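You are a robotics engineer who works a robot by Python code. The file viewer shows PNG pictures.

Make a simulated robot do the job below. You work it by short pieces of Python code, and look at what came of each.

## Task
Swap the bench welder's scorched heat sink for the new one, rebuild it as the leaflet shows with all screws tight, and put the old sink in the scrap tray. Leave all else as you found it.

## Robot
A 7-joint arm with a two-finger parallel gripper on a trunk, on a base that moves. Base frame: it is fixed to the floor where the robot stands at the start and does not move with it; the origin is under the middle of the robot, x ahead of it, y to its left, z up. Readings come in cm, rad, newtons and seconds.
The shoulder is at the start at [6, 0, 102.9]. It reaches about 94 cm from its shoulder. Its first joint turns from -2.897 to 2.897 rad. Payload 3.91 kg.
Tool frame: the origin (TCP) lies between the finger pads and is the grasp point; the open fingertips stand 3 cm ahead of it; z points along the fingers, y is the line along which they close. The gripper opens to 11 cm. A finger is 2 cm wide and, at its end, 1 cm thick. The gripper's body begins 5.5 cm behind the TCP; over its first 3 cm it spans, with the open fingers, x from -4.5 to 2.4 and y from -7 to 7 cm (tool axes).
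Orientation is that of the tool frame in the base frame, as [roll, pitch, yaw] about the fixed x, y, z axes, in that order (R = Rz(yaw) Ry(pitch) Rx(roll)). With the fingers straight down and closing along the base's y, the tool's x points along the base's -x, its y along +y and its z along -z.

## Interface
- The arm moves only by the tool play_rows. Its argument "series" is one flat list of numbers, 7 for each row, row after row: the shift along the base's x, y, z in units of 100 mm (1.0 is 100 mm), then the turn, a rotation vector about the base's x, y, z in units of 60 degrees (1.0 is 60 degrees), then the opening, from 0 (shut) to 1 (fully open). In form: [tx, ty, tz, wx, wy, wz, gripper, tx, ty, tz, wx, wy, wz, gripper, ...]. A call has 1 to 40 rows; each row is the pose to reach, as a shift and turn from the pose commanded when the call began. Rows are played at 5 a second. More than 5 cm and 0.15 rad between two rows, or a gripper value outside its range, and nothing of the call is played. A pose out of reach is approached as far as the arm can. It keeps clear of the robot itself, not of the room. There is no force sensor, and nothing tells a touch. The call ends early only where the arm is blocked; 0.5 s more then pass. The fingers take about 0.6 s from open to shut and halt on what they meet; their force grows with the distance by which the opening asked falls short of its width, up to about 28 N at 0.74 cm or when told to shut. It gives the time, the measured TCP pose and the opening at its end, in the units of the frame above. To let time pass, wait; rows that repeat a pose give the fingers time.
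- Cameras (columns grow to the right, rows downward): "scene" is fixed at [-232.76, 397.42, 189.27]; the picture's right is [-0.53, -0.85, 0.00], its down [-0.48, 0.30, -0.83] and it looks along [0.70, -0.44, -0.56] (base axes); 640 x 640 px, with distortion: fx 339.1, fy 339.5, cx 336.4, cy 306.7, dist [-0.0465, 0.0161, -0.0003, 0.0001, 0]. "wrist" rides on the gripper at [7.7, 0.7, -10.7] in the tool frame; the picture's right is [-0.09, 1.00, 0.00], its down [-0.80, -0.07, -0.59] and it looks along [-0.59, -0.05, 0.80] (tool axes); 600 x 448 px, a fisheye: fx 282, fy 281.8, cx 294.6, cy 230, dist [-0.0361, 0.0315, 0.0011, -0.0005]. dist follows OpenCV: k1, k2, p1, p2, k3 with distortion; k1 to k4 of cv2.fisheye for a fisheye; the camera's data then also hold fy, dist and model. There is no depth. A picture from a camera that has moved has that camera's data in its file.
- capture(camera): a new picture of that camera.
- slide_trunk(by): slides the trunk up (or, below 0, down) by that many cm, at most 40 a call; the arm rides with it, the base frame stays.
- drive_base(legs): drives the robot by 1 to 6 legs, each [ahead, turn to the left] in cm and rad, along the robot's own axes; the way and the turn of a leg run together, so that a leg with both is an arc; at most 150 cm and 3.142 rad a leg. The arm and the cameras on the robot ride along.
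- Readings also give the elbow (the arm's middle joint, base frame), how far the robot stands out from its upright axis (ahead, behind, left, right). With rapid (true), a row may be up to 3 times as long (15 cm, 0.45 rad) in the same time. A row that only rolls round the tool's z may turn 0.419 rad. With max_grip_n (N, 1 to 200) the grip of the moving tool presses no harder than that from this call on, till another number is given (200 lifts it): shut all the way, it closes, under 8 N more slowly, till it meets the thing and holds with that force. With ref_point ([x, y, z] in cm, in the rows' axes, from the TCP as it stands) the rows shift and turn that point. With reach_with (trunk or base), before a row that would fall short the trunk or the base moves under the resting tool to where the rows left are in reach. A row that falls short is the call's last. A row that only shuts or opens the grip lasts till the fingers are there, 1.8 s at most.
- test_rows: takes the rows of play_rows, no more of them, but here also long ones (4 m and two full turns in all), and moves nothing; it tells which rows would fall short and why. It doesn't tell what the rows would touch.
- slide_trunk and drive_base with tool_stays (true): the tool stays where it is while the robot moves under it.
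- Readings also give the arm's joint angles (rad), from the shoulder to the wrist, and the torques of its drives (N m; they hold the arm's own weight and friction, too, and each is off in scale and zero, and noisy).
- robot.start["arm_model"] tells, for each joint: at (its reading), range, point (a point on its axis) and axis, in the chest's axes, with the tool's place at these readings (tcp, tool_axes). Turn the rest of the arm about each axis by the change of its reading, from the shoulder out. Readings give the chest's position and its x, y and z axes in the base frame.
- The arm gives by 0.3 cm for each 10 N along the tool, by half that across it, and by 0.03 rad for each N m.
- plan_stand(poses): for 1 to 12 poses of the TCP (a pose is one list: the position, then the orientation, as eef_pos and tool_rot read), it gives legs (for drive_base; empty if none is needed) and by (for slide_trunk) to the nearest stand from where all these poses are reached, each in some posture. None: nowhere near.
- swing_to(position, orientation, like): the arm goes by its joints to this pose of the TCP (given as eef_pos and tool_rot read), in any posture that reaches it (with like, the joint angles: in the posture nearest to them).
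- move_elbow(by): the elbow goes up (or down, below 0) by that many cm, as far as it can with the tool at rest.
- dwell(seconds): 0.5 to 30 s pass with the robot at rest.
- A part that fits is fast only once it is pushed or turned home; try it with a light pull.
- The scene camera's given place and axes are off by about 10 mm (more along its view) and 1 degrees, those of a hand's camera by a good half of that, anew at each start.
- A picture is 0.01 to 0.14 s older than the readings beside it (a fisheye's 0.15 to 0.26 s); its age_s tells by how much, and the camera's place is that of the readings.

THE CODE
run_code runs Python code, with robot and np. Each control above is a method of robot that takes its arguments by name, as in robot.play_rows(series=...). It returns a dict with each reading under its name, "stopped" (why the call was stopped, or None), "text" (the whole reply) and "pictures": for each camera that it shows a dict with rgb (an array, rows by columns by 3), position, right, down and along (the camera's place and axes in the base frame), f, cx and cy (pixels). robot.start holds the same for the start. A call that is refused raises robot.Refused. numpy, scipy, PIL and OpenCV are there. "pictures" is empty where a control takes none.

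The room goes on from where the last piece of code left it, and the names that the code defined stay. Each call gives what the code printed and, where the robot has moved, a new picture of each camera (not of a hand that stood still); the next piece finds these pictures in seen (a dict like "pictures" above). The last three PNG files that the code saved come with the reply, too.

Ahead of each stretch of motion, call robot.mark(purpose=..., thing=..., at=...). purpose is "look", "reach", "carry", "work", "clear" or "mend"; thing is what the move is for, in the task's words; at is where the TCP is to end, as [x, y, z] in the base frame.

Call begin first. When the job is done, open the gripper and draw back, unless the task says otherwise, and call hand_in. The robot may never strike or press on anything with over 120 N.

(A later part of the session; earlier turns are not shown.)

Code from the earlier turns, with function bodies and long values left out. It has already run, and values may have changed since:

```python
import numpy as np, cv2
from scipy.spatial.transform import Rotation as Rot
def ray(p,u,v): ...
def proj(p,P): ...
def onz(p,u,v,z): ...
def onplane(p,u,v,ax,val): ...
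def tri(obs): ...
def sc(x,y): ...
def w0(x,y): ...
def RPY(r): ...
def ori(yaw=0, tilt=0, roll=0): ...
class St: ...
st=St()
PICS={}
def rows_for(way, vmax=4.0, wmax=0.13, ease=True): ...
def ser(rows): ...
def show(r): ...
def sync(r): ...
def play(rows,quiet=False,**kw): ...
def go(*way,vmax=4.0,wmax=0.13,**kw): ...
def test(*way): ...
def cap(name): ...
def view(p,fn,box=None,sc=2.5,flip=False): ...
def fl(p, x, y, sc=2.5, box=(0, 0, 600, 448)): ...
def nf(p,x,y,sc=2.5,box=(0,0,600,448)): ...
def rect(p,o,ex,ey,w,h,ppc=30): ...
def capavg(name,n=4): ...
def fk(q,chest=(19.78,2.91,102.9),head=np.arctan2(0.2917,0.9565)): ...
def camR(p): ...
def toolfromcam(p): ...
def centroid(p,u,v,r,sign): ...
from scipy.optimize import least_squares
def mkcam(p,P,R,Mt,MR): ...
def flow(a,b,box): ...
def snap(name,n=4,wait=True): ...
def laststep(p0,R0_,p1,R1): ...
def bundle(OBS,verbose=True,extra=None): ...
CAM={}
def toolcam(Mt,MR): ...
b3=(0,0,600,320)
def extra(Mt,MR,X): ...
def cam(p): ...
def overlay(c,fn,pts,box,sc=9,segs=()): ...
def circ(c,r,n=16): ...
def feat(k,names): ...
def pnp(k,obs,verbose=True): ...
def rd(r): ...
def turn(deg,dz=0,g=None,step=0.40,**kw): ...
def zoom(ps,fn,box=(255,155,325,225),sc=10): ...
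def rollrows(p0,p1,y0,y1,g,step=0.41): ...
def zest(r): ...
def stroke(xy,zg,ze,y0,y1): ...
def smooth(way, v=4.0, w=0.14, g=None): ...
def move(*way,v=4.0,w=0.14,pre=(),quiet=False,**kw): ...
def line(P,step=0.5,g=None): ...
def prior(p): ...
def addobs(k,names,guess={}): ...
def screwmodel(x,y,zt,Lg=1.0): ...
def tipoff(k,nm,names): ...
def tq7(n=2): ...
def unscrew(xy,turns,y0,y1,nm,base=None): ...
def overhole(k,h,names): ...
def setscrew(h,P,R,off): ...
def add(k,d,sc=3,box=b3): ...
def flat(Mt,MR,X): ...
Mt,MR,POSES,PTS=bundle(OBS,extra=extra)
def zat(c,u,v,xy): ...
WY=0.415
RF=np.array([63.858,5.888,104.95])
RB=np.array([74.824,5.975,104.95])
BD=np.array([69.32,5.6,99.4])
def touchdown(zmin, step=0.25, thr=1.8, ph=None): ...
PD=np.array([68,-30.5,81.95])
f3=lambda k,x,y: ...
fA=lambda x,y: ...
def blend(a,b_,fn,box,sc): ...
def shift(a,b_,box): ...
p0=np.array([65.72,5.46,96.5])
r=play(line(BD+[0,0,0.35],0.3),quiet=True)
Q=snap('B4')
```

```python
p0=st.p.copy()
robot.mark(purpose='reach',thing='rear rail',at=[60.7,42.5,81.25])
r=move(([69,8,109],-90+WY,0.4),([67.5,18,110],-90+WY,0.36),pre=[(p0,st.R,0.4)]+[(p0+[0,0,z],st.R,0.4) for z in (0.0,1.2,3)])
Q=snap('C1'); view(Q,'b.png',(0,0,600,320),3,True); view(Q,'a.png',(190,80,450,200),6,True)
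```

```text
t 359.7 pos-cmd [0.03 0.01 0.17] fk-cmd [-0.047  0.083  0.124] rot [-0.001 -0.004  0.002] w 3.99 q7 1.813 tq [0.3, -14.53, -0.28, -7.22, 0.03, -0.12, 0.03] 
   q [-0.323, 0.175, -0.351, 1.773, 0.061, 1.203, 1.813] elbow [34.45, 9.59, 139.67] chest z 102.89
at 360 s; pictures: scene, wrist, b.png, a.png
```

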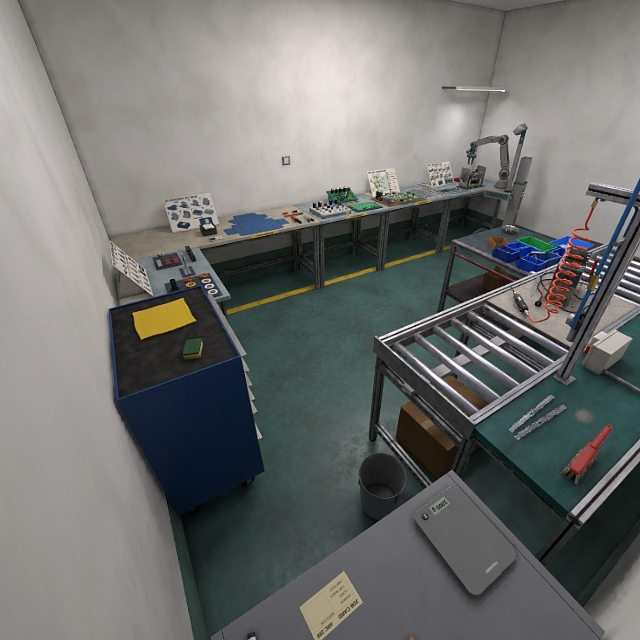

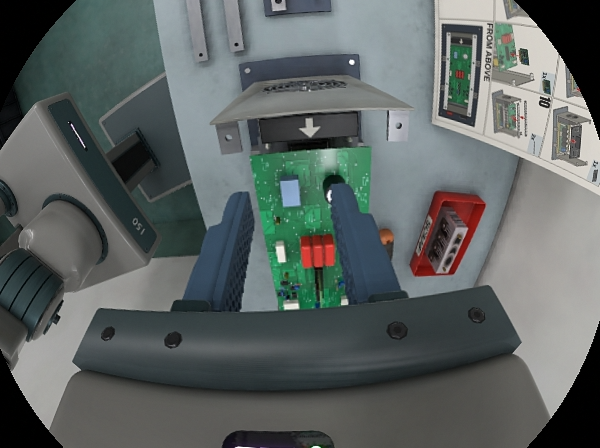

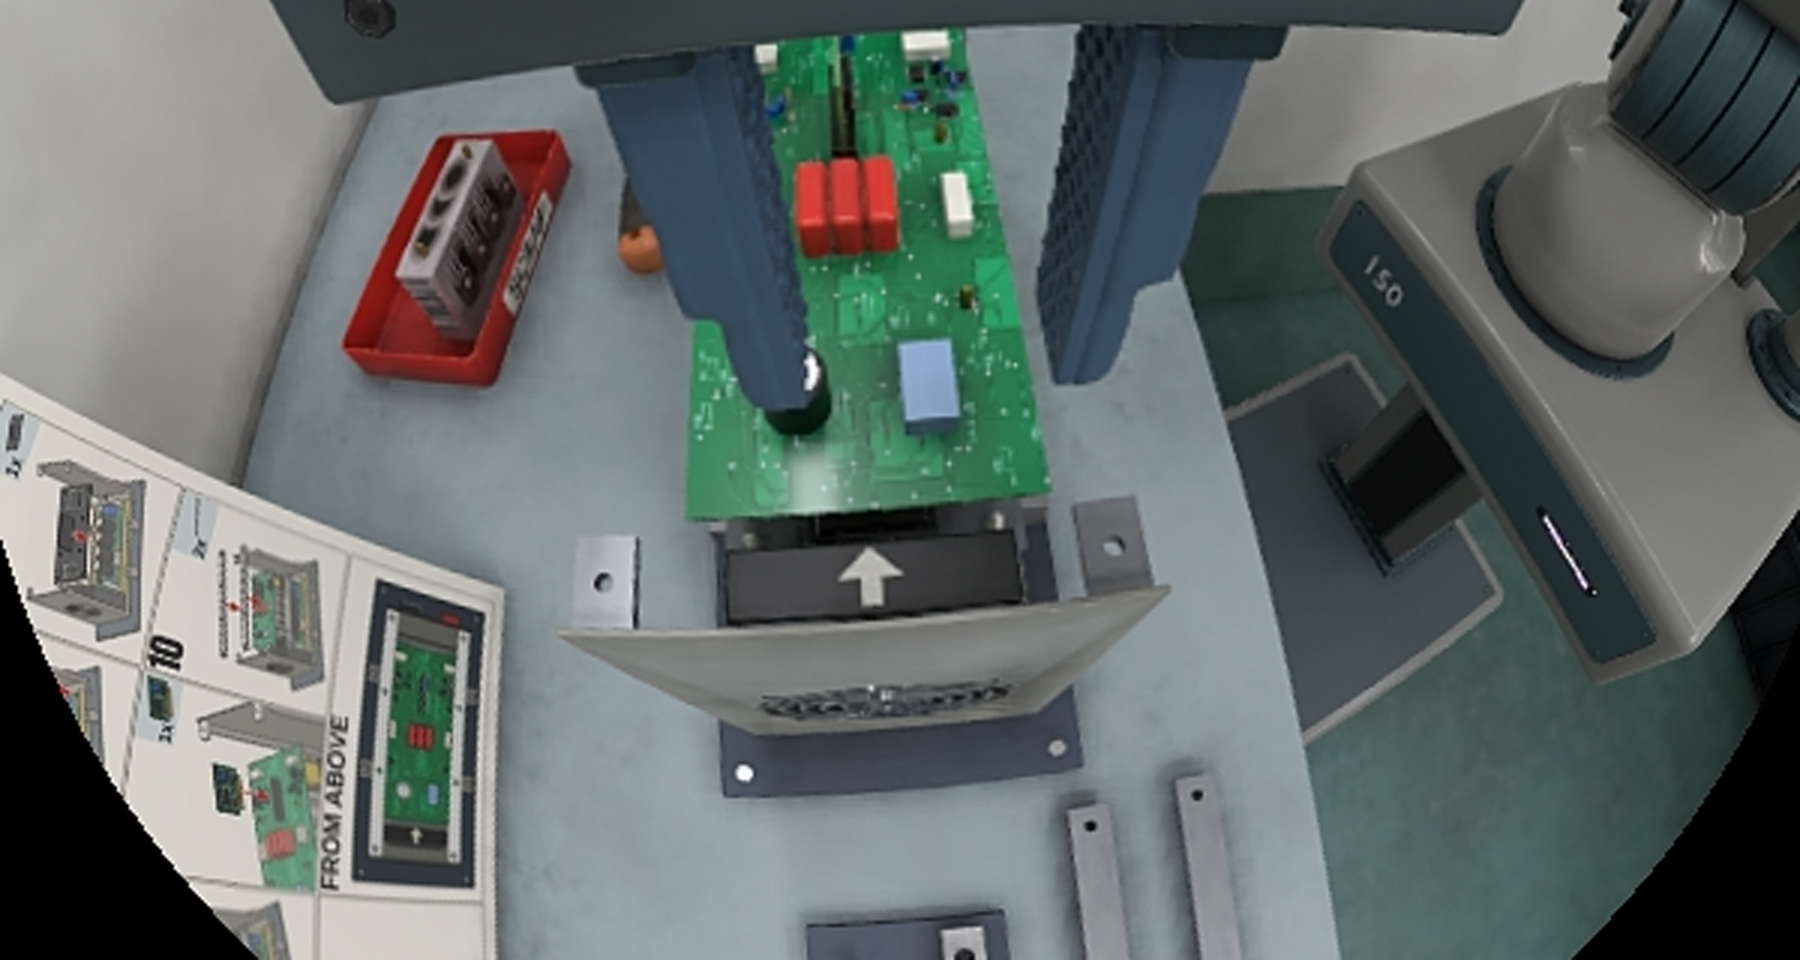

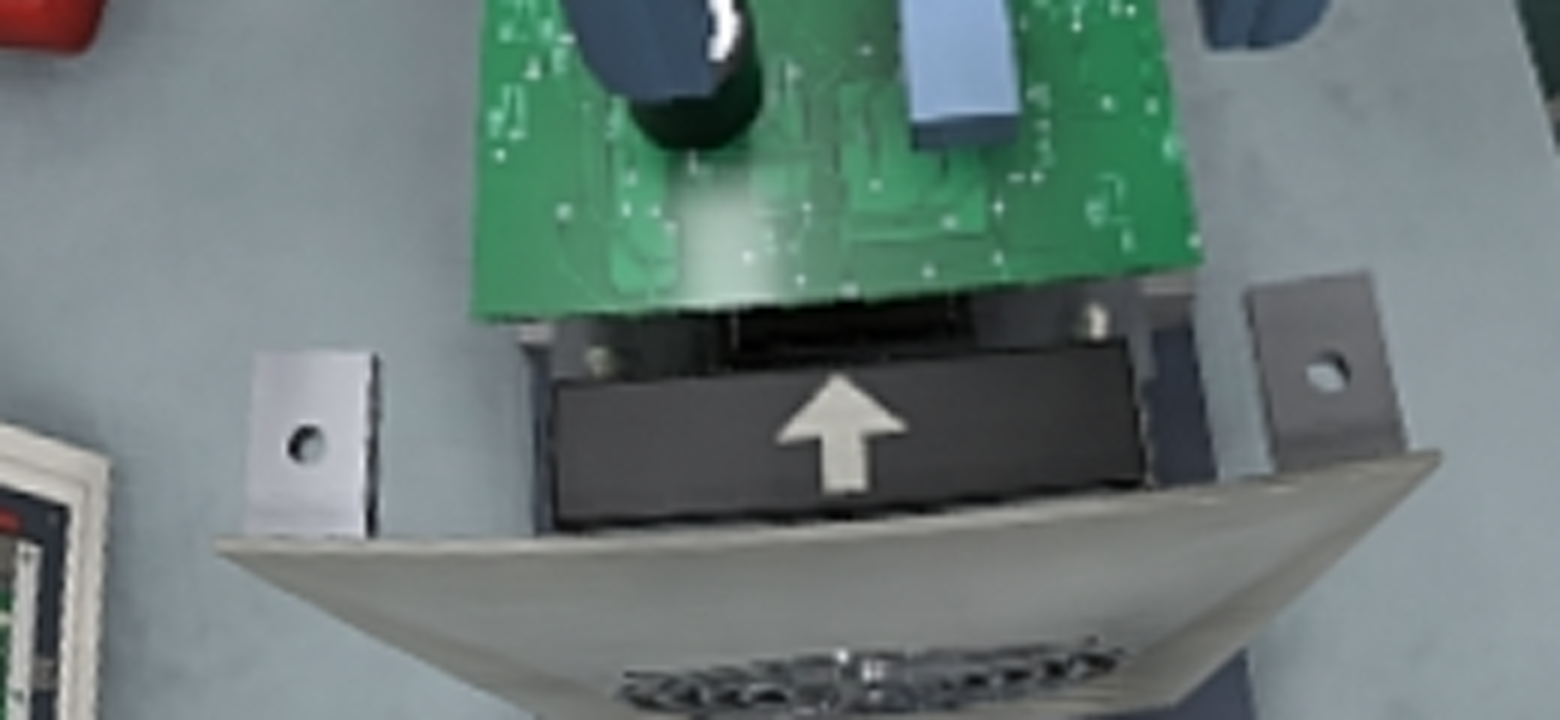

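```python
bC=(190,80,450,200)
o=feat('C1',['pFL','pBL']);o['lc']=fl(PICS['C1'],503,589,3,b3)[1:];o['bBL']=fl(PICS['C1'],472,322,6,bC)[1:];o['bFL']=fl(PICS['C1'],1204,265,6,bC)[1:]
P,R=pnp('C1',o)
for nm,xy in dict(holeB=(306,444),holeF=(1328,371),tB1=(254,353),tB2=(372,352),tF1=(1250,290),tF2=(1367,271),plB=(215,541),plF=(1440,450)).items(): print(nm,onz(*fl(CAM['C1'],*xy,6,bC),102.55))
print('rail ends',onz(*f3('C1',1090,826),78.92),onz(*f3('C1',1197,795),78.92))
PBg=np.array([60.7,42.5,81.25])
r=move(([61.5,41,108],-90+WY,0.3),(PBg+[0,0,4],-90+WY,0.29),(PBg,-90+WY,0.29))
r=play([(st.p.copy(),st.R,0.0)],quiet=True); rd(r)
Q=snap('C2')
def railinhand(p):
    n=centroid(p,279.5,113,9,-1);f=centroid(p,299,280,6,-1);return np.round(n,2),np.round(f,2)
for k in ('U','U2','C2'): print(k,railinhand(PICS[k]))
```

```text
C1 tcp [ 67.6    17.986 110.087] -cmd [ 0.1   -0.014  0.087] [ 0.    -0.002 -0.   ] res {'pFL': [-0.2, -0.2], 'pBL': [-0.0, -0.1], 'lc': [-0.9, -0.1], 'bBL': [0.1, 0.5], 'bFL': [0.7, -0.1]}
holeB [ 74.765  20.63  102.55 ]
holeF [ 63.834  20.555 102.55 ]
tB1 [ 75.459  19.572 102.55 ]
tB2 [ 74.047  19.564 102.55 ]
tF1 [ 64.522  19.52  102.55 ]
tF2 [ 63.191  19.476 102.55 ]
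plB [ 75.781  21.759 102.55 ]
plF [ 62.781  21.624 102.55 ]
rail ends [60.874 27.765 78.92 ] [55.607 27.267 78.92 ]
t 363.4 pos-cmd [-0.04 -0.02  0.05] fk-cmd [ 0.059  0.015 -0.035] rot [-0.001  0.003 -0.005] w 3.24 q7 2.231 tq [-0.11, -23.85, -0.47, -5.16, 0.08, -0.15, 0.04] 
   q [-0.649, 0.752, -0.166, 1.785, 0.195, 0.621, 2.231] elbow [42.94, 27.31, 128.24] chest z 102.89
t 364.0 pos-cmd [-0.04  0.02  0.1 ] fk-cmd [0.085 0.05  0.068] rot [-0.001  0.001 -0.005] w 1.81 q7 2.231 tq [0.0, -24.47, -0.45, -5.44, -0.02, 0.02, 0.03] 
U (array([279.36, 112.34]), array([298.78, 280.76]))
U2 (array([279.57, 112.9 ]), array([298.94, 279.39]))
C2 (array([278.99, 113.33]), array([299.25, 280.29]))
at 365 s; pictures: scene, wrist
```

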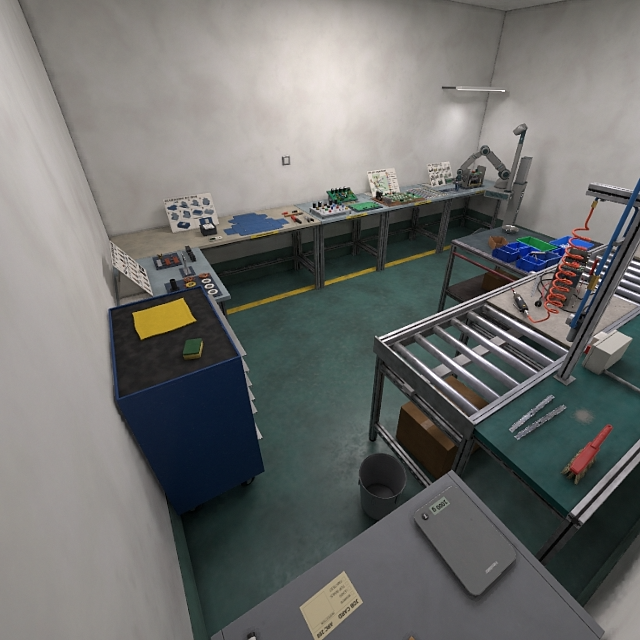

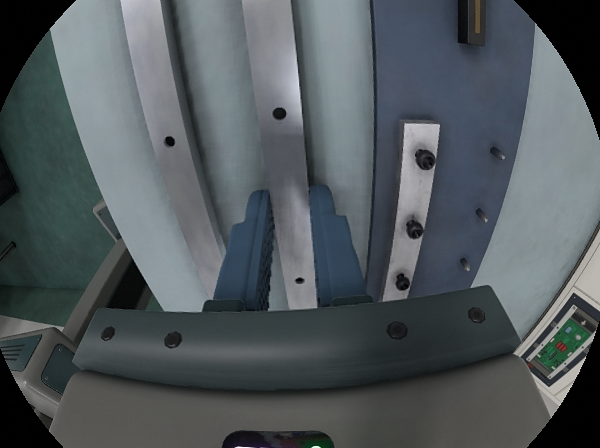

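```python
robot.mark(purpose='carry',thing='rear rail',at=list(RB))
RBa=RB+[-0.02,0.1,0]
r=move(([61.5,42,109],-90+WY),([73.5,9,109.5],-90+WY),(RBa+[0,0,3],-90+WY),(RBa+[0,0,1.35],-90+WY))
Q=snap('C3'); rd(st.last)
def railholes(p):
    out=[]
    for (u,v,rr) in ((279.5,113,9),(299,280,6)):
        # contrast against the rail, whatever shows through the hole
        g=p['rgb'].astype(float);R_=rr+3;x0,y0=int(u),int(v);Y,X=np.mgrid[y0-R_:y0+R_+1,x0-R_:x0+R_+1];w=g[Y,X];d=np.hypot(X-u,Y-v)
        ring=(d>rr)&(d<rr+2.5);Am=np.stack([np.ones(ring.sum()),X[ring]-u,Y[ring]-v],1);co=np.linalg.lstsq(Am,w[ring],rcond=None)[0]
        bg=co[0]+(X-u)[...,None]*co[1]+(Y-v)[...,None]*co[2];c=np.linalg.norm(w-bg,axis=2)*(d<=rr);c=np.clip(c/np.percentile(c[d<rr*0.5],60)-0.3,0,0.4)
        out.append(((c*X).sum()/c.sum(),(c*Y).sum()/c.sum()))
    return np.array(out)
for k in ('T3','U2','C2','C3'): print(k,railholes(PICS[k]).ravel())
blend(PICS['T3'],Q,'b.png',(100,0,540,320),3.5); zoom([PICS['T3'],Q],'a.png',(255,90,325,310),5)
```

```text
t 368.7 pos-cmd [-0.144  0.075  0.08 ] fk-cmd [-0.021  0.003  0.037] rot [-0.001  0.001 -0.005] w 1.81 q7 1.45 tq [-0.7, -18.56, -0.96, -7.63, -0.01, -0.09, 0.09] 
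   q [-0.094, 0.356, -0.464, 1.662, 0.171, 1.164, 1.45] elbow [41.58, 9.61, 137.37] chest z 102.89
t 369.2 pos-cmd [-0.154  0.105  0.08 ] fk-cmd [-0.062  0.008  0.037] rot [-0.001  0.003 -0.005] w 1.81 q7 1.45 tq [-0.25, -18.95, -1.35, -7.69, 0.02, -0.03, 0.07] 
T3 [279.515 112.539 299.059 279.718]
U2 [279.73  112.761 298.993 279.35 ]
C2 [279.154 113.19  299.283 280.279]
C3 [279.243 112.707 299.483 280.527]
at 369 s; pictures: scene, wrist, b.png, a.png
```

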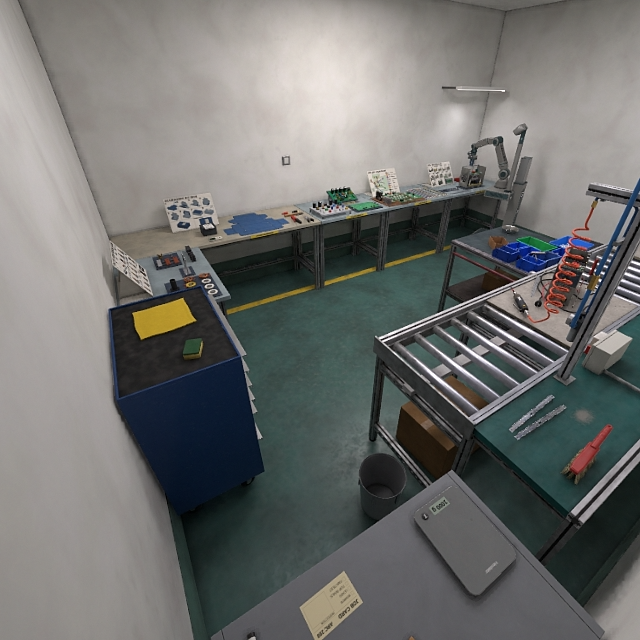

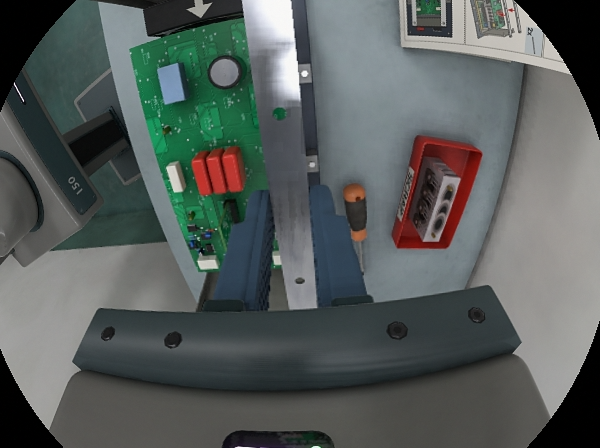

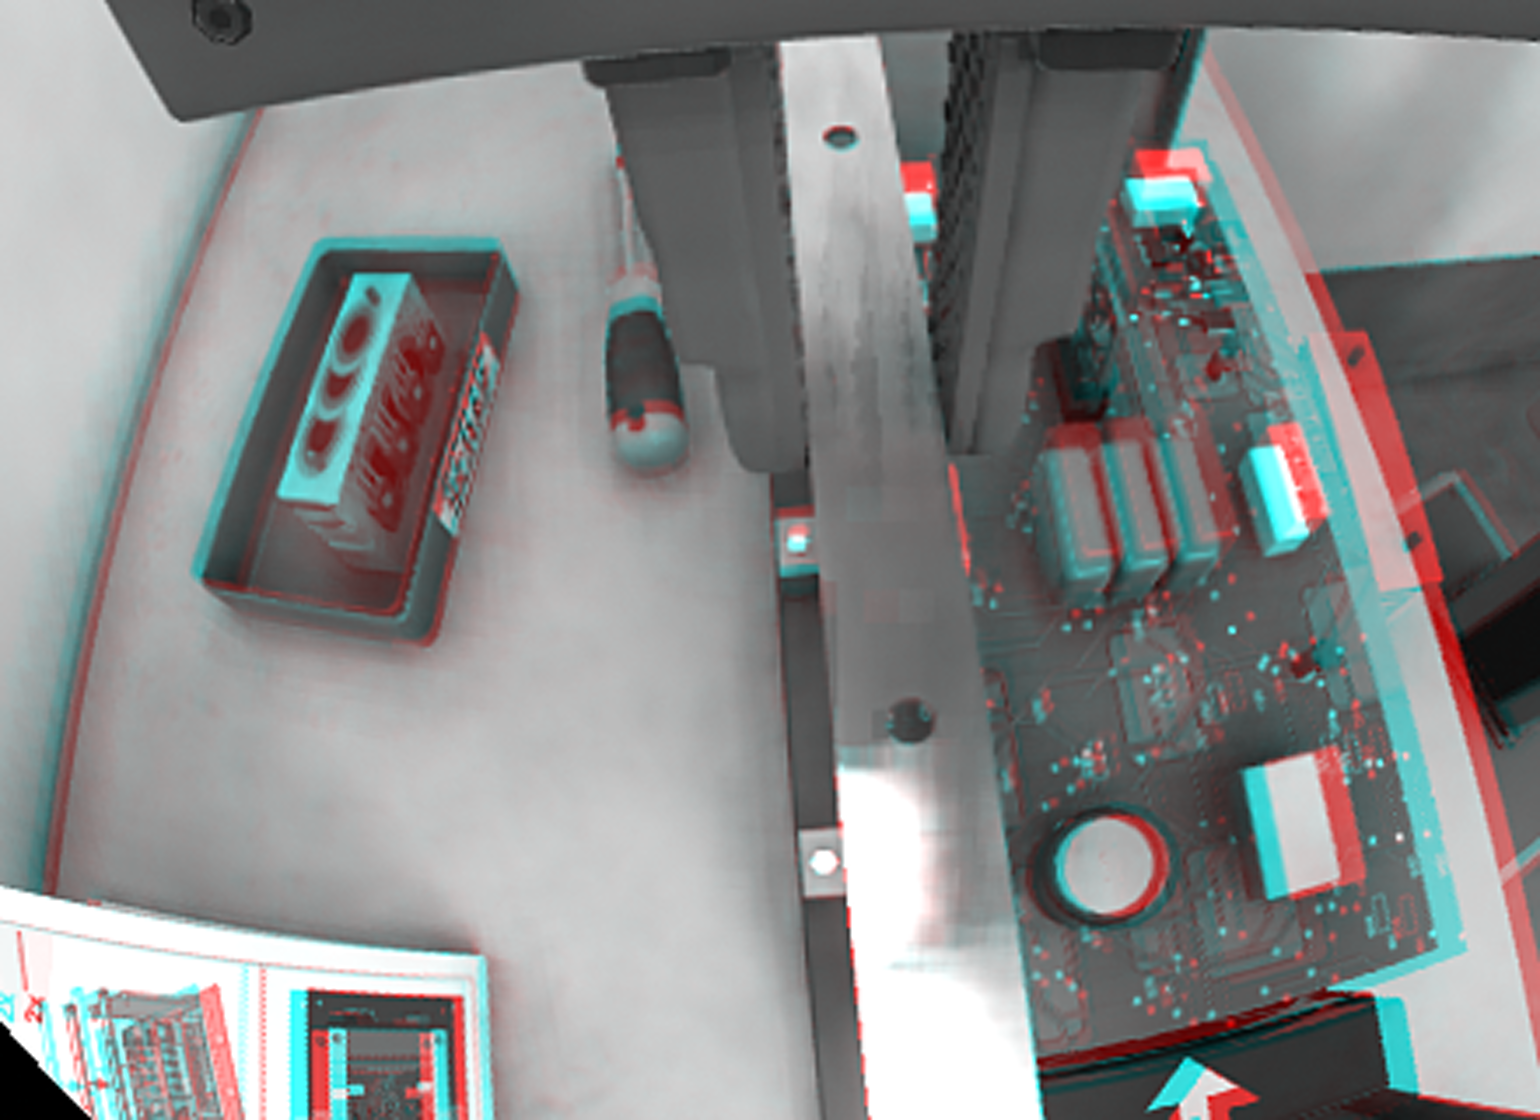

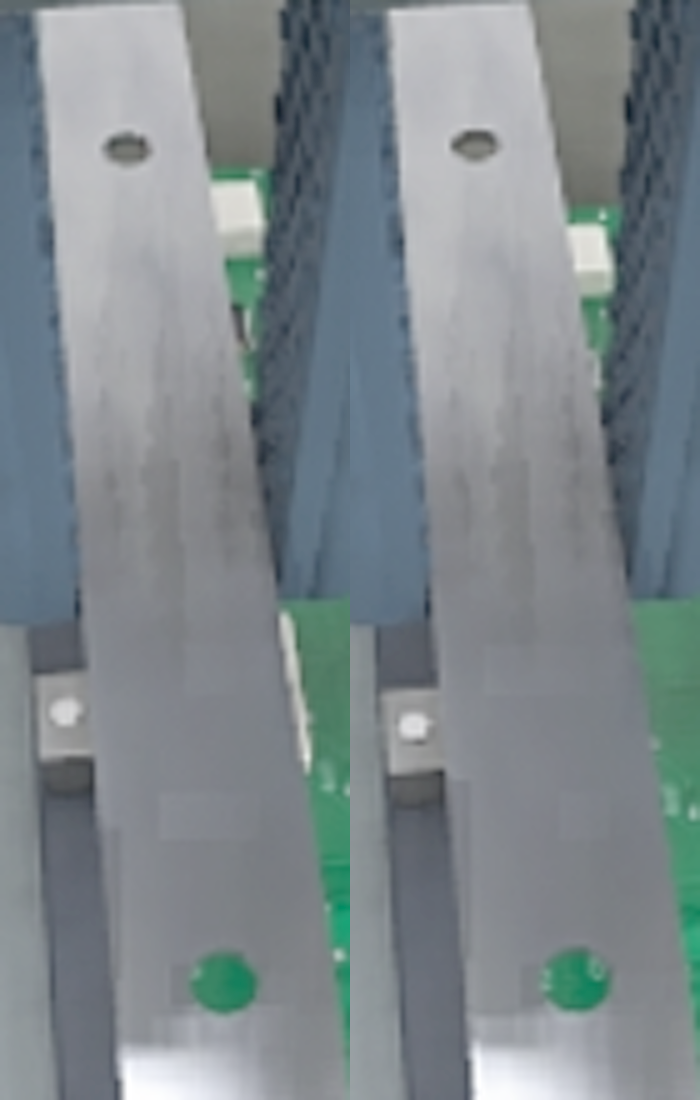

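```python
def rays(c,U,V):
    x=(U-c['cx'])/c['f'];y=(V-c['cy'])/c['fy'];rd_=np.hypot(x,y);th=rd_.copy();k=c['dist']
    for i in range(20): th=rd_/(1+k[0]*th**2+k[1]*th**4+k[2]*th**6+k[3]*th**8)
    rd_=np.maximum(rd_,1e-9)
    return (np.sin(th)*x/rd_)[...,None]*c['right']+(np.sin(th)*y/rd_)[...,None]*c['down']+np.cos(th)[...,None]*c['along']
ZP=lambda z:(np.array([0,0,1.]),z)
ln=np.cross(PTS['l3']-PTS['lc'],PTS['l10']-PTS['l8']);ln/=np.linalg.norm(ln);LP=(ln,ln@PTS['lr'])
def hit(c,U,V,pl):
    d=rays(c,np.asarray(U,float),np.asarray(V,float));t=(pl[1]-c['position']@pl[0])/(d@pl[0]);return c['position']+t[...,None]*d
def gray(p): return p['rgb'].astype(np.float32).mean(2)
def relpose(ref,k,feats,verbose=True):
    cr=CAM[ref];p=PICS[k];P0,R0_,_,_=prior(p);x=np.zeros(6);gr,gn=gray(PICS[ref]),gray(p)
    X=np.array([hit(cr,[f[0]],[f[1]],f[3])[0] for f in feats])
    for it in range(3):
        c=mkcam(p,P0+x[:3],Rot.from_rotvec(x[3:])*R0_,Mt,MR);obs=[];wt=[]
        for f,Xi in zip(feats,X):
            u,v=proj(c,Xi)[0];h=f[2];u0,v0=int(round(u)),int(round(v))
            V,U=np.mgrid[v0-h:v0+h+1,u0-h:u0+h+1];q=proj(cr,hit(c,U,V,f[3]).reshape(-1,3)).reshape(U.shape+(2,)).astype(np.float32)
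            t=cv2.remap(gr,q[...,0],q[...,1],cv2.INTER_CUBIC,borderMode=cv2.BORDER_REPLICATE)
            m=4;s_=cv2.getRectSubPix(gn,(2*(h+m)+1,2*(h+m)+1),(u0,v0))
            Z=4;cc=cv2.matchTemplate(cv2.resize(s_,None,fx=Z,fy=Z,interpolation=cv2.INTER_CUBIC),cv2.resize(t,None,fx=Z,fy=Z,interpolation=cv2.INTER_CUBIC),cv2.TM_CCOEFF_NORMED)
            _,mx,_,(i,j)=cv2.minMaxLoc(cc);sub=lambda l,c0,r_:0.5*(l-r_)/(l-2*c0+r_-1e-9)
            di=sub(cc[j,i-1],cc[j,i],cc[j,i+1]) if 0<i<cc.shape[1]-1 else 0;dj=sub(cc[j-1,i],cc[j,i],cc[j+1,i]) if 0<j<cc.shape[0]-1 else 0
            obs.append((u+(i+di)/Z-m,v+(j+dj)/Z-m));wt.append((f[4] if len(f)>4 else 1.)*(mx>0.75))
        obs=np.array(obs);wt=np.array(wt)
        fn=lambda x:np.concatenate([x[:3]/0.1,x[3:]/0.003,((proj(mkcam(p,P0+x[:3],Rot.from_rotvec(x[3:])*R0_,Mt,MR),X)-obs)*wt[:,None]/0.2).ravel()])
        x=least_squares(fn,x,loss='soft_l1',x_scale='jac').x
    P,R=P0+x[:3],Rot.from_rotvec(x[3:])*R0_;CAM[k]=mkcam(p,P,R,Mt,MR);POSES[k]=(P,R)
    if verbose: print(k,P,'-cmd',P-p['cp'],(R*p['cR'].inv()).as_rotvec(),'\n res',(proj(CAM[k],X)-obs).round(1).tolist(),wt)
    return P,R
FT2=[(304,74,7,ZP(80.9)),(311,167,6,ZP(80.9)),(404,44,8,ZP(78.2)),(428,22,16,LP),(490,22,16,LP),(420,140,6,ZP(81.4)),(484,156,6,ZP(81.4)),(398,250,6,ZP(81.4)),(193,8,7,ZP(92.5),0.5),
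     (166,84,22,ZP(96.5),0.4),(222,73,18,ZP(97.74),0.4),(205,135,14,ZP(95.48),0.4),(135,52,12,ZP(95.48),0.4)]
relpose('T2','T3',FT2)
P,R=relpose('T3','C3',FT2)
def railends(k,zt):
    h=railholes(PICS[k]);X=hit(CAM[k],h[:,0],h[:,1],ZP(zt));m=X.mean(0);d=(X[0]-X[1]);L=np.linalg.norm(d);d/=L
    return m,np.degrees(-np.arctan2(d[0],d[1])),L
dz=POSES['C3'][0][2]-POSES['T3'][0][2]
for k,z in (('T2',102.69),('T3',102.69),('C3',102.69+dz)): print(k,railends(k,z))
```

```text
T3 [ 74.79    6.113 105.097] -cmd [-0.034  0.138  0.147] [-0.001 -0.006 -0.   ] 
 res [[0.5, -0.0], [-0.1, -0.0], [-0.0, -0.0], [-0.0, -0.0], [-0.0, -0.0], [0.0, 0.0], [-0.0, -0.0], [-0.0, -0.0], [-0.0, 0.1], [-0.0, 0.0], [-0.1, 0.0], [-0.1, -0.1], [-0.0, 0.0]] [1.  1.  1.  1.  1.  1.  1.  1.  0.5 0.4 0.4 0.4 0.4]
C3 [ 74.871   6.164 106.304] -cmd [0.067 0.089 0.004] [ 0.001  0.001 -0.004] 
 res [[0.3, 0.1], [-0.0, -0.1], [-0.1, -0.0], [-0.0, -0.1], [0.0, -0.1], [-0.3, -0.2], [0.1, 0.2], [-0.1, 0.2], [-1.1, 0.0], [0.3, 0.1], [0.3, 0.0], [0.3, 0.1], [0.2, 0.1]] [1.  1.  1.  1.  1.  1.  1.  1.  0.5 0.4 0.4 0.4 0.4]
T2 (array([ 74.827,   6.022, 102.69 ]), np.float64(0.5032496078971485), np.float64(9.959351185802356))
T3 (array([ 74.806,   6.012, 102.69 ]), np.float64(0.38884091796308873), np.float64(9.982745501705802))
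C3 (array([ 74.875,   6.034, 103.897]), np.float64(0.3676780224716359), np.float64(10.035153851075957))
at 369 s; pictures: none, as the robot has not moved
```

```python
b=np.array(st.last['joint torques'])
t=RBa+[-0.055,-0.01,0]
r=play([(t+[0,0,z],ori(-90+WY+0.04),0.) for z in (1.25,1.05,0.85,0.65)],quiet=True); rd(r); d=np.array(r['joint torques'])-b; print(d)
if d[1]+d[3]<2:
    r=play([(t+[0,0,z],st.R,0.) for z in (0.45,0.25,0.05,-0.05)],quiet=True); rd(r); print(np.array(r['joint torques'])-b)
Q=snap('C4'); P,R=relpose('T3','C4',FT2); print(railends('C4',102.69+P[2]-POSES['T3'][0][2]),railholes(Q).ravel())
```

```text
t 370.5 pos-cmd [0.021 0.035 0.13 ] fk-cmd [-0.043  0.007  0.084] rot [-0.001  0.001 -0.004] w 1.81 q7 1.447 tq [-0.28, -18.13, -0.68, -7.04, -0.01, -0.05, 0.11] 
[-0.03  0.82  0.67  0.65 -0.03 -0.02  0.04]
t 371.5 pos-cmd [-0.069  0.025  0.19 ] fk-cmd [0.016 0.083 0.139] rot [-0.001  0.001 -0.004] w 1.81 q7 1.443 tq [-0.45, -16.76, -1.01, -6.17, -0.1, -0.21, 0.12] 
[-0.2   2.19  0.34  1.52 -0.12 -0.18  0.05]
C4 [ 74.836   6.137 105.004] -cmd [0.087 0.072 0.104] [ 0.001 -0.001 -0.004] 
 res [[0.3, -0.0], [-0.2, -0.2], [-0.1, 0.0], [-0.0, -0.1], [0.0, -0.1], [-0.0, 0.0], [0.1, 0.1], [-0.1, 0.1], [-0.7, 0.1], [0.3, 0.1], [0.4, 0.0], [0.3, 0.0], [0.2, 0.0]] [1.  1.  1.  1.  1.  1.  1.  1.  0.5 0.4 0.4 0.4 0.4]
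(array([ 74.838,   6.003, 102.597]), np.float64(0.37311496282671935), np.float64(10.025960428167448)) [279.2   112.903 299.36  280.502]
at 372 s; pictures: scene, wrist
```

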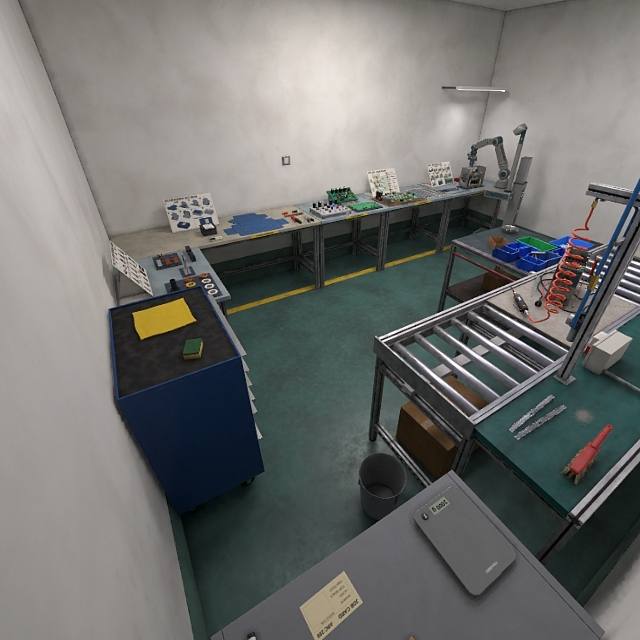

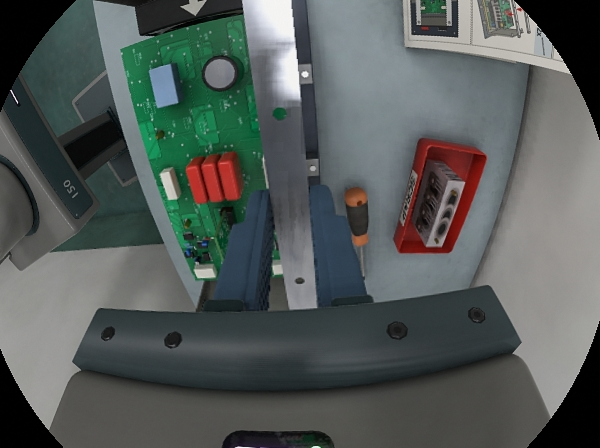

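```python
p0=st.p+[0,0,0.08]
PFg=np.array([55.5,42,81.17])
robot.mark(purpose='reach',thing='front rail',at=list(PFg))
r=move(([73,9,109.5],-90+WY,0.3),([56.5,40,108],-90+WY,0.3),(PFg+[0,0,4],-90+WY,0.29),(PFg,-90+WY,0.29),pre=[(p0,st.R,0.3)]+[(p0+[0,0,z],st.R,0.3) for z in (0.0,1.2,2.5)])
r=play([(st.p.copy(),st.R,0.0)],quiet=True); rd(r)
Q=snap('D2'); print(railholes(PICS['U']).ravel(),railholes(Q).ravel())
if abs(r['gripper_width']-1.8)<0.1:
    robot.mark(purpose='carry',thing='front rail',at=list(RF))
    RFa=RF+[-0.03,0.06,0]
    r=move(([56,41,109],-90+WY),([63,9,109.5],-90+WY),(RFa+[0,0,3],-90+WY),(RFa+[0,0,1.35],-90+WY))
    Q=snap('D3'); rd(st.last)
    blend(PICS['T1'],Q,'b.png',(100,0,560,320),3.3); view(PICS['T1'],'a.png',(0,0,600,320),3)
```

```text
t 377.3 pos-cmd [-0.04  0.05  0.14] fk-cmd [ 0.024 -0.021  0.034] rot [-0.001  0.003 -0.003] w 3.33 q7 2.328 tq [-0.4, -23.1, -0.31, -4.14, 0.01, -0.08, 0.03] 
   q [-0.695, 0.686, -0.124, 1.927, 0.154, 0.539, 2.328] elbow [40.78, 27.27, 129.92] chest z 102.89
t 377.9 pos-cmd [0.03 0.1  0.13] fk-cmd [ 0.096 -0.003  0.082] rot [-0.003  0.001 -0.003] w 1.82 q7 2.328 tq [-0.98, -21.89, -0.29, -4.93, -0.02, -0.14, 0.08] 
[279.433 112.273 298.835 280.731] [279.402 112.616 299.107 279.888]
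t 382.6 pos-cmd [-0.008  0.002  0.09 ] fk-cmd [ 0.094 -0.083  0.096] rot [-0.001  0.001 -0.003] w 1.82 q7 1.555 tq [-0.83, -11.74, 0.41, -7.32, -0.08, -0.02, 0.08] 
   q [-0.262, 0.068, -0.55, 2.018, 0.04, 1.066, 1.555] elbow [31.17, 6.1, 140.56] chest z 102.89
t 383.1 pos-cmd [-0.008  0.032  0.1  ] fk-cmd [ 0.053 -0.083  0.096] rot [-0.001  0.003 -0.003] w 1.82 q7 1.555 tq [-0.15, -11.42, 0.02, -7.51, -0.01, -0.06, 0.05]
at 383 s; pictures: scene, wrist, b.png, a.png
```

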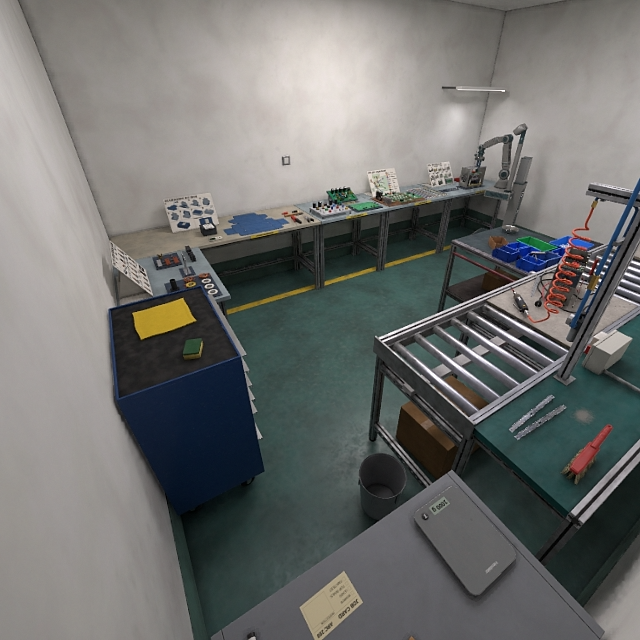

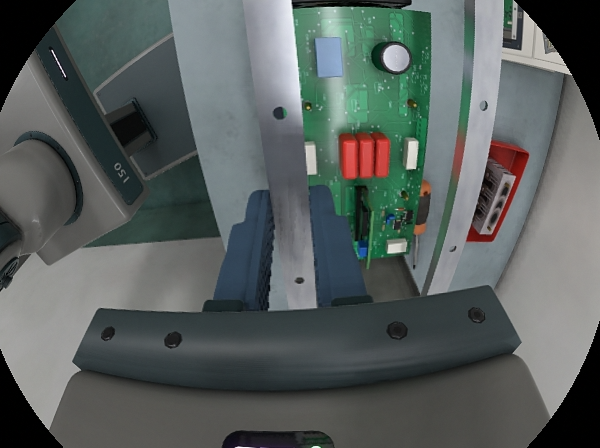

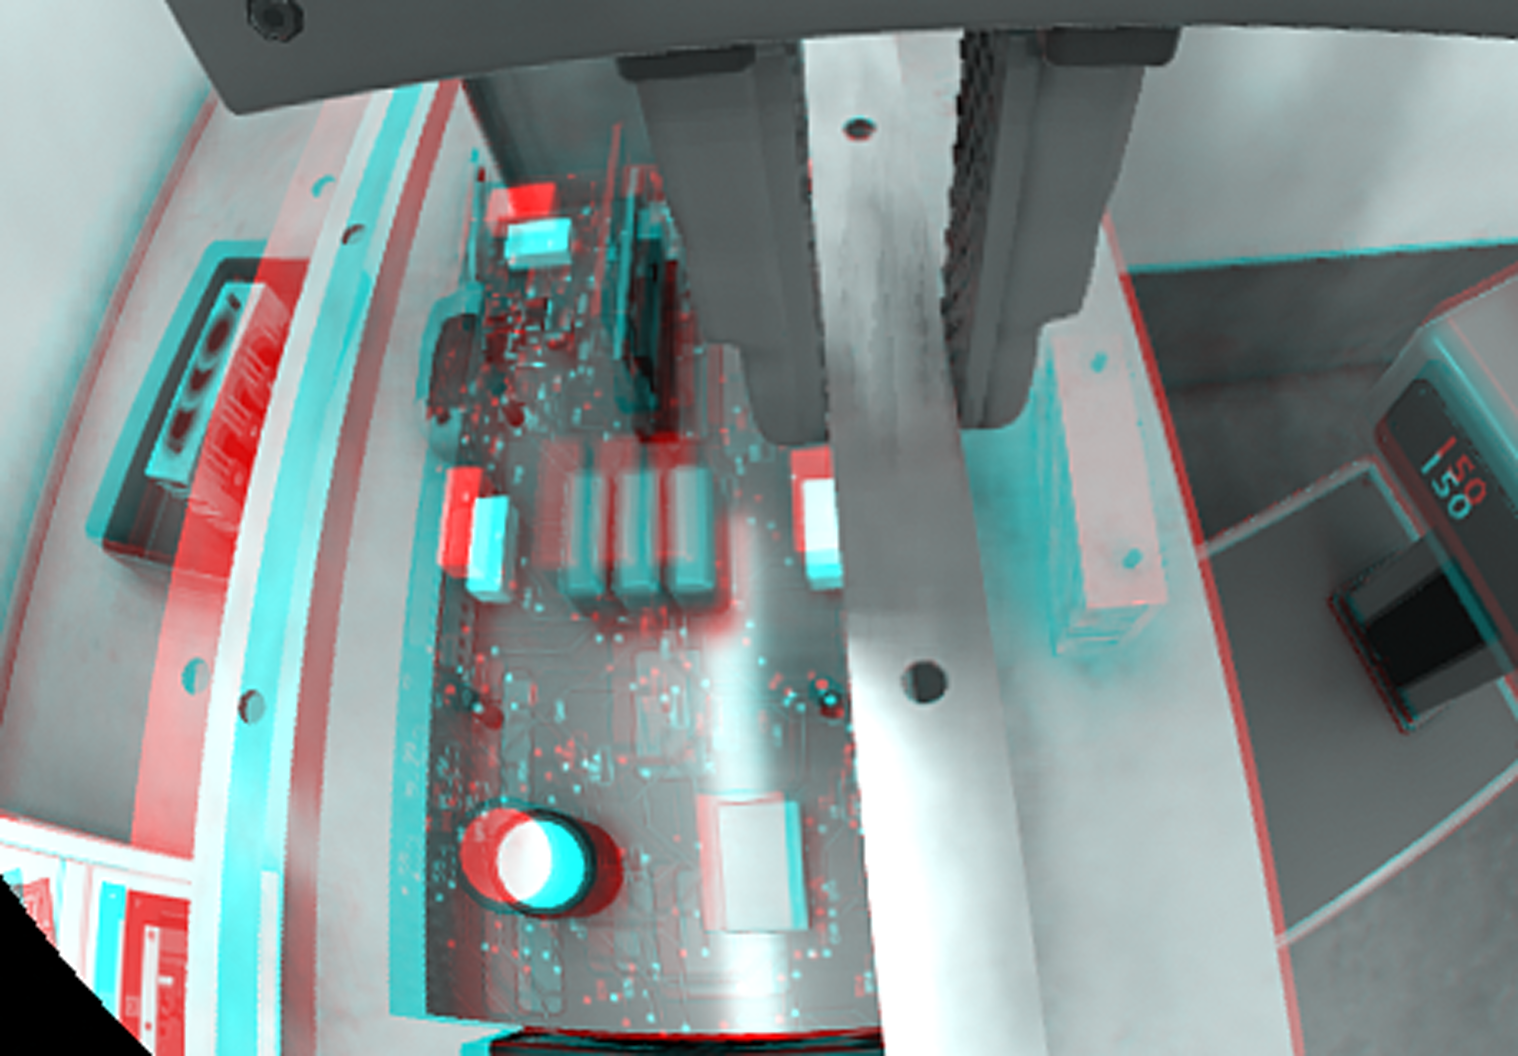

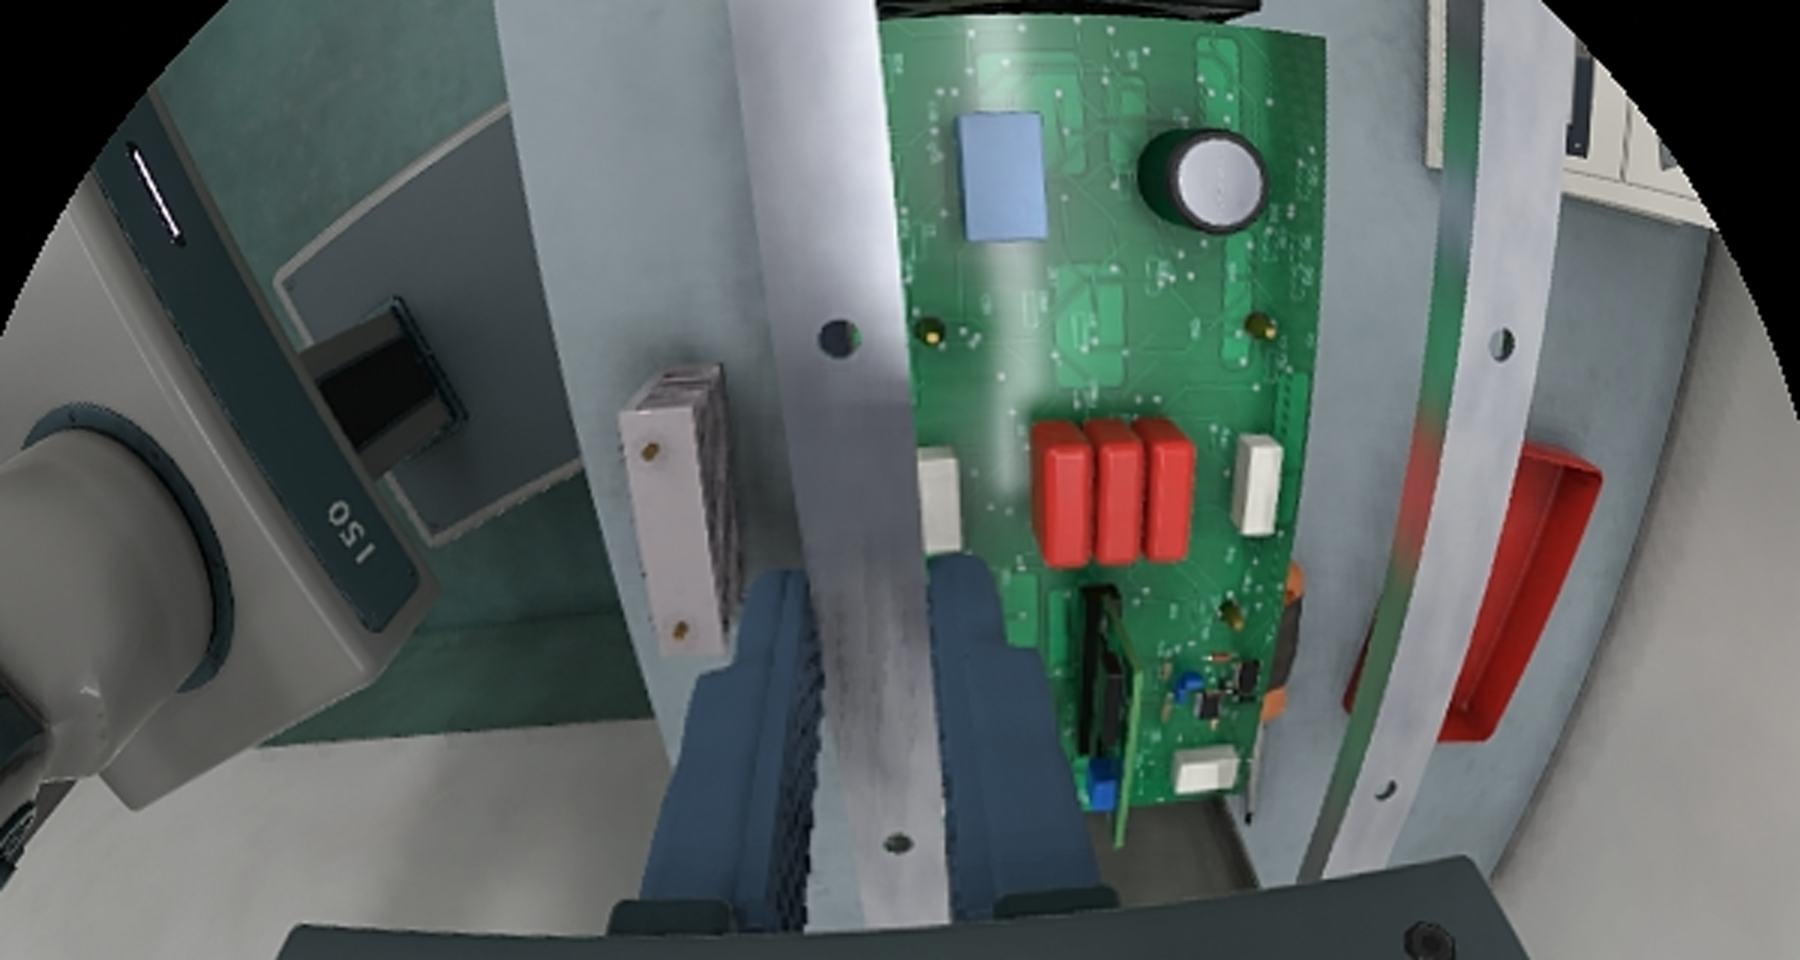

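```python
FT1=[(500,114,7,ZP(102.69),0.6),(462,263,6,ZP(102.69),0.6),(531,157,6,ZP(81.4)),(495,244,5,ZP(81.4)),(527,50,6,LP),(94,92,6,ZP(22)),(145,178,6,ZP(22)),
     (334,58,24,ZP(96.7),0.6),(406,60,18,ZP(97.74),0.6),(368,108,18,ZP(95.48),0.6),(420,165,12,ZP(96.3),0.6),(402,256,10,ZP(96.3),0.6),(436,16,8,ZP(95.48),0.6)]
CAM['T1']=cam(PICS['T1'])
P,R=pnp('T1',{n:nf(PICS['T1'],*xy,3)[1:] for n,xy in dict(hB1=(1502,344),hB2=(1386,789),hF1=(839,338),hF2=(898,843),cap=(1219,181),bBL=(1327,38)).items()})
P,R=relpose('T1','D3',FT1)
def railholes(p):
    # outline of the holes: fit a circle/ellipse to the strongest edge around
    out=[]
    for (u,v,a,b_) in ((279.5,112.6,6.6,6.2),(299,280.2,4.6,3.2)):
        g=p['rgb'].astype(np.float32);an=np.linspace(0,2*np.pi,48,endpoint=False);best=None
        for du in np.arange(-2,2.01,0.1):
            for dv in np.arange(-2,2.01,0.1):
                sm=lambda e:cv2.remap(g,np.float32([u+du+(a+e)*np.cos(an)]),np.float32([v+dv+(b_+e)*np.sin(an)]),cv2.INTER_LINEAR)[0]
                sc_=np.sqrt(np.linalg.norm(sm(0.6)-sm(-0.6),axis=1)).sum()
                if best is None or sc_>best[0]: best=(sc_,u+du,v+dv)
        out.append(best[1:])
    return np.array(out)
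dz=POSES['D3'][0][2]-POSES['T1'][0][2]
for k in ('T1','U','D2','D3'): print(k,railholes(PICS[k]).ravel())
for k,z in (('T1',102.69),('D3',102.69+dz+0.0)): print(k,railends(k,z))
```

```text
T1 tcp [ 63.834   5.979 104.987] -cmd [-0.024  0.091  0.037] [-0.     0.001 -0.001] res {'hB1': [0.1, 0.1], 'hB2': [-0.0, 0.4], 'hF1': [-0.2, -0.1], 'hF2': [0.1, -0.2], 'cap': [0.7, -0.2], 'bBL': [-1.3, 0.2]}
D3 [ 63.973   5.889 106.419] -cmd [ 0.145 -0.059  0.119] [-0.     0.002 -0.003] 
 res [[-0.5, 0.0], [-0.5, 0.3], [-0.1, 0.2], [0.1, -0.3], [-0.0, -0.0], [0.0, 0.0], [-0.1, 0.1], [0.0, -0.0], [0.1, -0.2], [0.1, -0.1], [0.2, 0.1], [0.1, 0.0], [0.2, -0.1]] [0.6 0.6 1.  1.  1.  1.  1.  0.6 0.6 0.6 0.6 0.6 0.6]
T1 [279.3 112.4 299.  280.9]
U [279.3 112.3 298.9 280.9]
D2 [279.3 112.6 299.2 280.2]
D3 [279.5 112.6 299.1 280.2]
T1 (array([ 63.831,   5.902, 102.69 ]), np.float64(0.31153699261536466), np.float64(9.997813373117115))
D3 (array([ 63.976,   5.837, 104.121]), np.float64(0.233897085427623), np.float64(9.926973286646202))
at 383 s; pictures: none, as the robot has not moved
```

```python
b=np.array(st.last['joint torques'])
t=RFa+[-0.11,0.07,0]
r=play([(t+[0,0,z],ori(-90+WY+0.12),0.) for z in (1.25,1.05,0.85,0.65)],quiet=True); rd(r); d=np.array(r['joint torques'])-b; print(d)
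if d[1]+d[3]<2:
    r=play([(t+[0,0,z],st.R,0.) for z in (0.45,0.25,0.1,-0.02)],quiet=True); rd(r); print(np.array(r['joint torques'])-b)
Q=snap('D4'); P,R=relpose('T1','D4',FT1); print(railends('D4',102.69),railholes(Q).ravel())
```

```text
t 384.1 pos-cmd [ 0.042 -0.128  0.06 ] fk-cmd [0.055 0.011 0.112] rot [-0.001 -0.001 -0.002] w 1.82 q7 1.557 tq [-0.05, -10.99, 0.14, -7.21, 0.05, 0.0, 0.13] 
[0.1  0.43 0.12 0.3  0.06 0.06 0.08]
t 385.2 pos-cmd [-0.058  0.042  0.12 ] fk-cmd [0.03  0.001 0.165] rot [ 0.    -0.004 -0.002] w 1.82 q7 1.55 tq [0.54, -10.89, -0.34, -6.39, -0.17, 0.12, 0.0] 
[ 0.69  0.53 -0.36  1.12 -0.16  0.18 -0.05]
D4 [ 63.815   6.053 105.077] -cmd [0.097 0.035 0.147] [ 0.    -0.002 -0.002] 
 res [[-0.2, 0.1], [-0.3, 0.3], [-0.1, 0.2], [0.4, -0.7], [-0.1, 0.0], [0.1, 0.0], [-0.1, -0.0], [0.1, -0.2], [0.1, -0.2], [0.1, -0.2], [0.1, 0.4], [0.0, 0.0], [0.1, -0.1]] [0.6 0.6 1.  1.  1.  1.  1.  0.6 0.6 0.6 0.6 0.6 0.6]
(array([ 63.832,   5.942, 102.69 ]), np.float64(0.49669143507089364), np.float64(10.01078657359108)) [279.5 112.6 299.4 280.3]
at 386 s; pictures: scene, wrist
```

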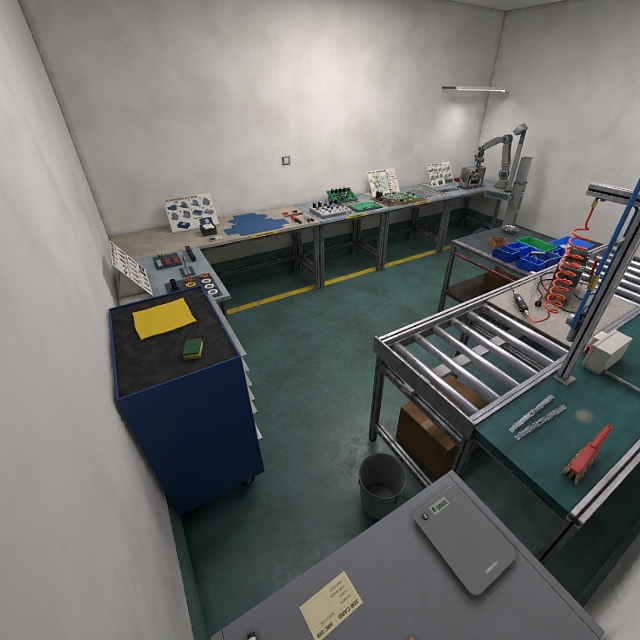

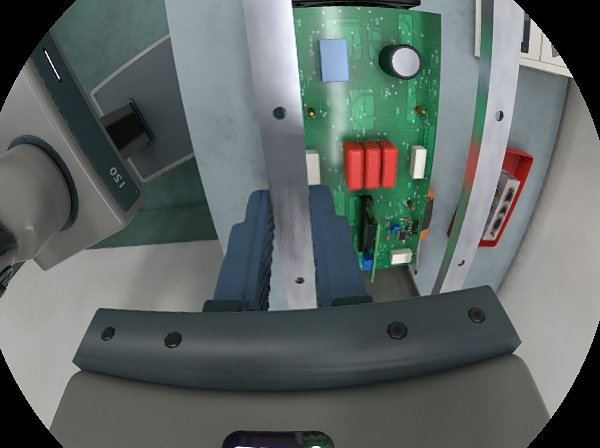

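```python
p0=st.p+[0,0,0.1]
robot.mark(purpose='reach',thing='screw in the holder bar',at=[67.1,33.4,82.8])
r=move(([64,7,109],-90+WY,0.28),([66,16,109.5],-90+WY,0.25),pre=[(p0,st.R,0.3)]+[(p0+[0,0,z],st.R,0.3) for z in (0.0,1.2,2.5)])
Q=snap('E1'); view(Q,'a.png',(200,50,480,170),6,True)
o=feat('E1',['pFL','pBL']); print(o)
view(PICS['M6'],'b.png',(80,160,260,215),9,True); view(PICS['C2'],'c.png',(380,130,460,300),7,True)
```

```text
t 388.2 pos-cmd [-0.15 -0.06  0.14] fk-cmd [-0.006 -0.054  0.052] rot [-0.006 -0.002  0.001] w 2.7 q7 1.785 tq [0.11, -13.82, -0.16, -7.09, 0.06, -0.18, 0.0] 
   q [-0.375, 0.131, -0.435, 1.848, 0.052, 1.175, 1.785] elbow [33.0, 8.52, 140.05] chest z 102.89
{'pFL': (np.float64(255.78950403690885), np.float64(54.71683967704728)), 'pBL': (np.float64(362.8164736949015), np.float64(47.80337192768637))}
at 389 s; pictures: scene, wrist, a.png, b.png, c.png
```

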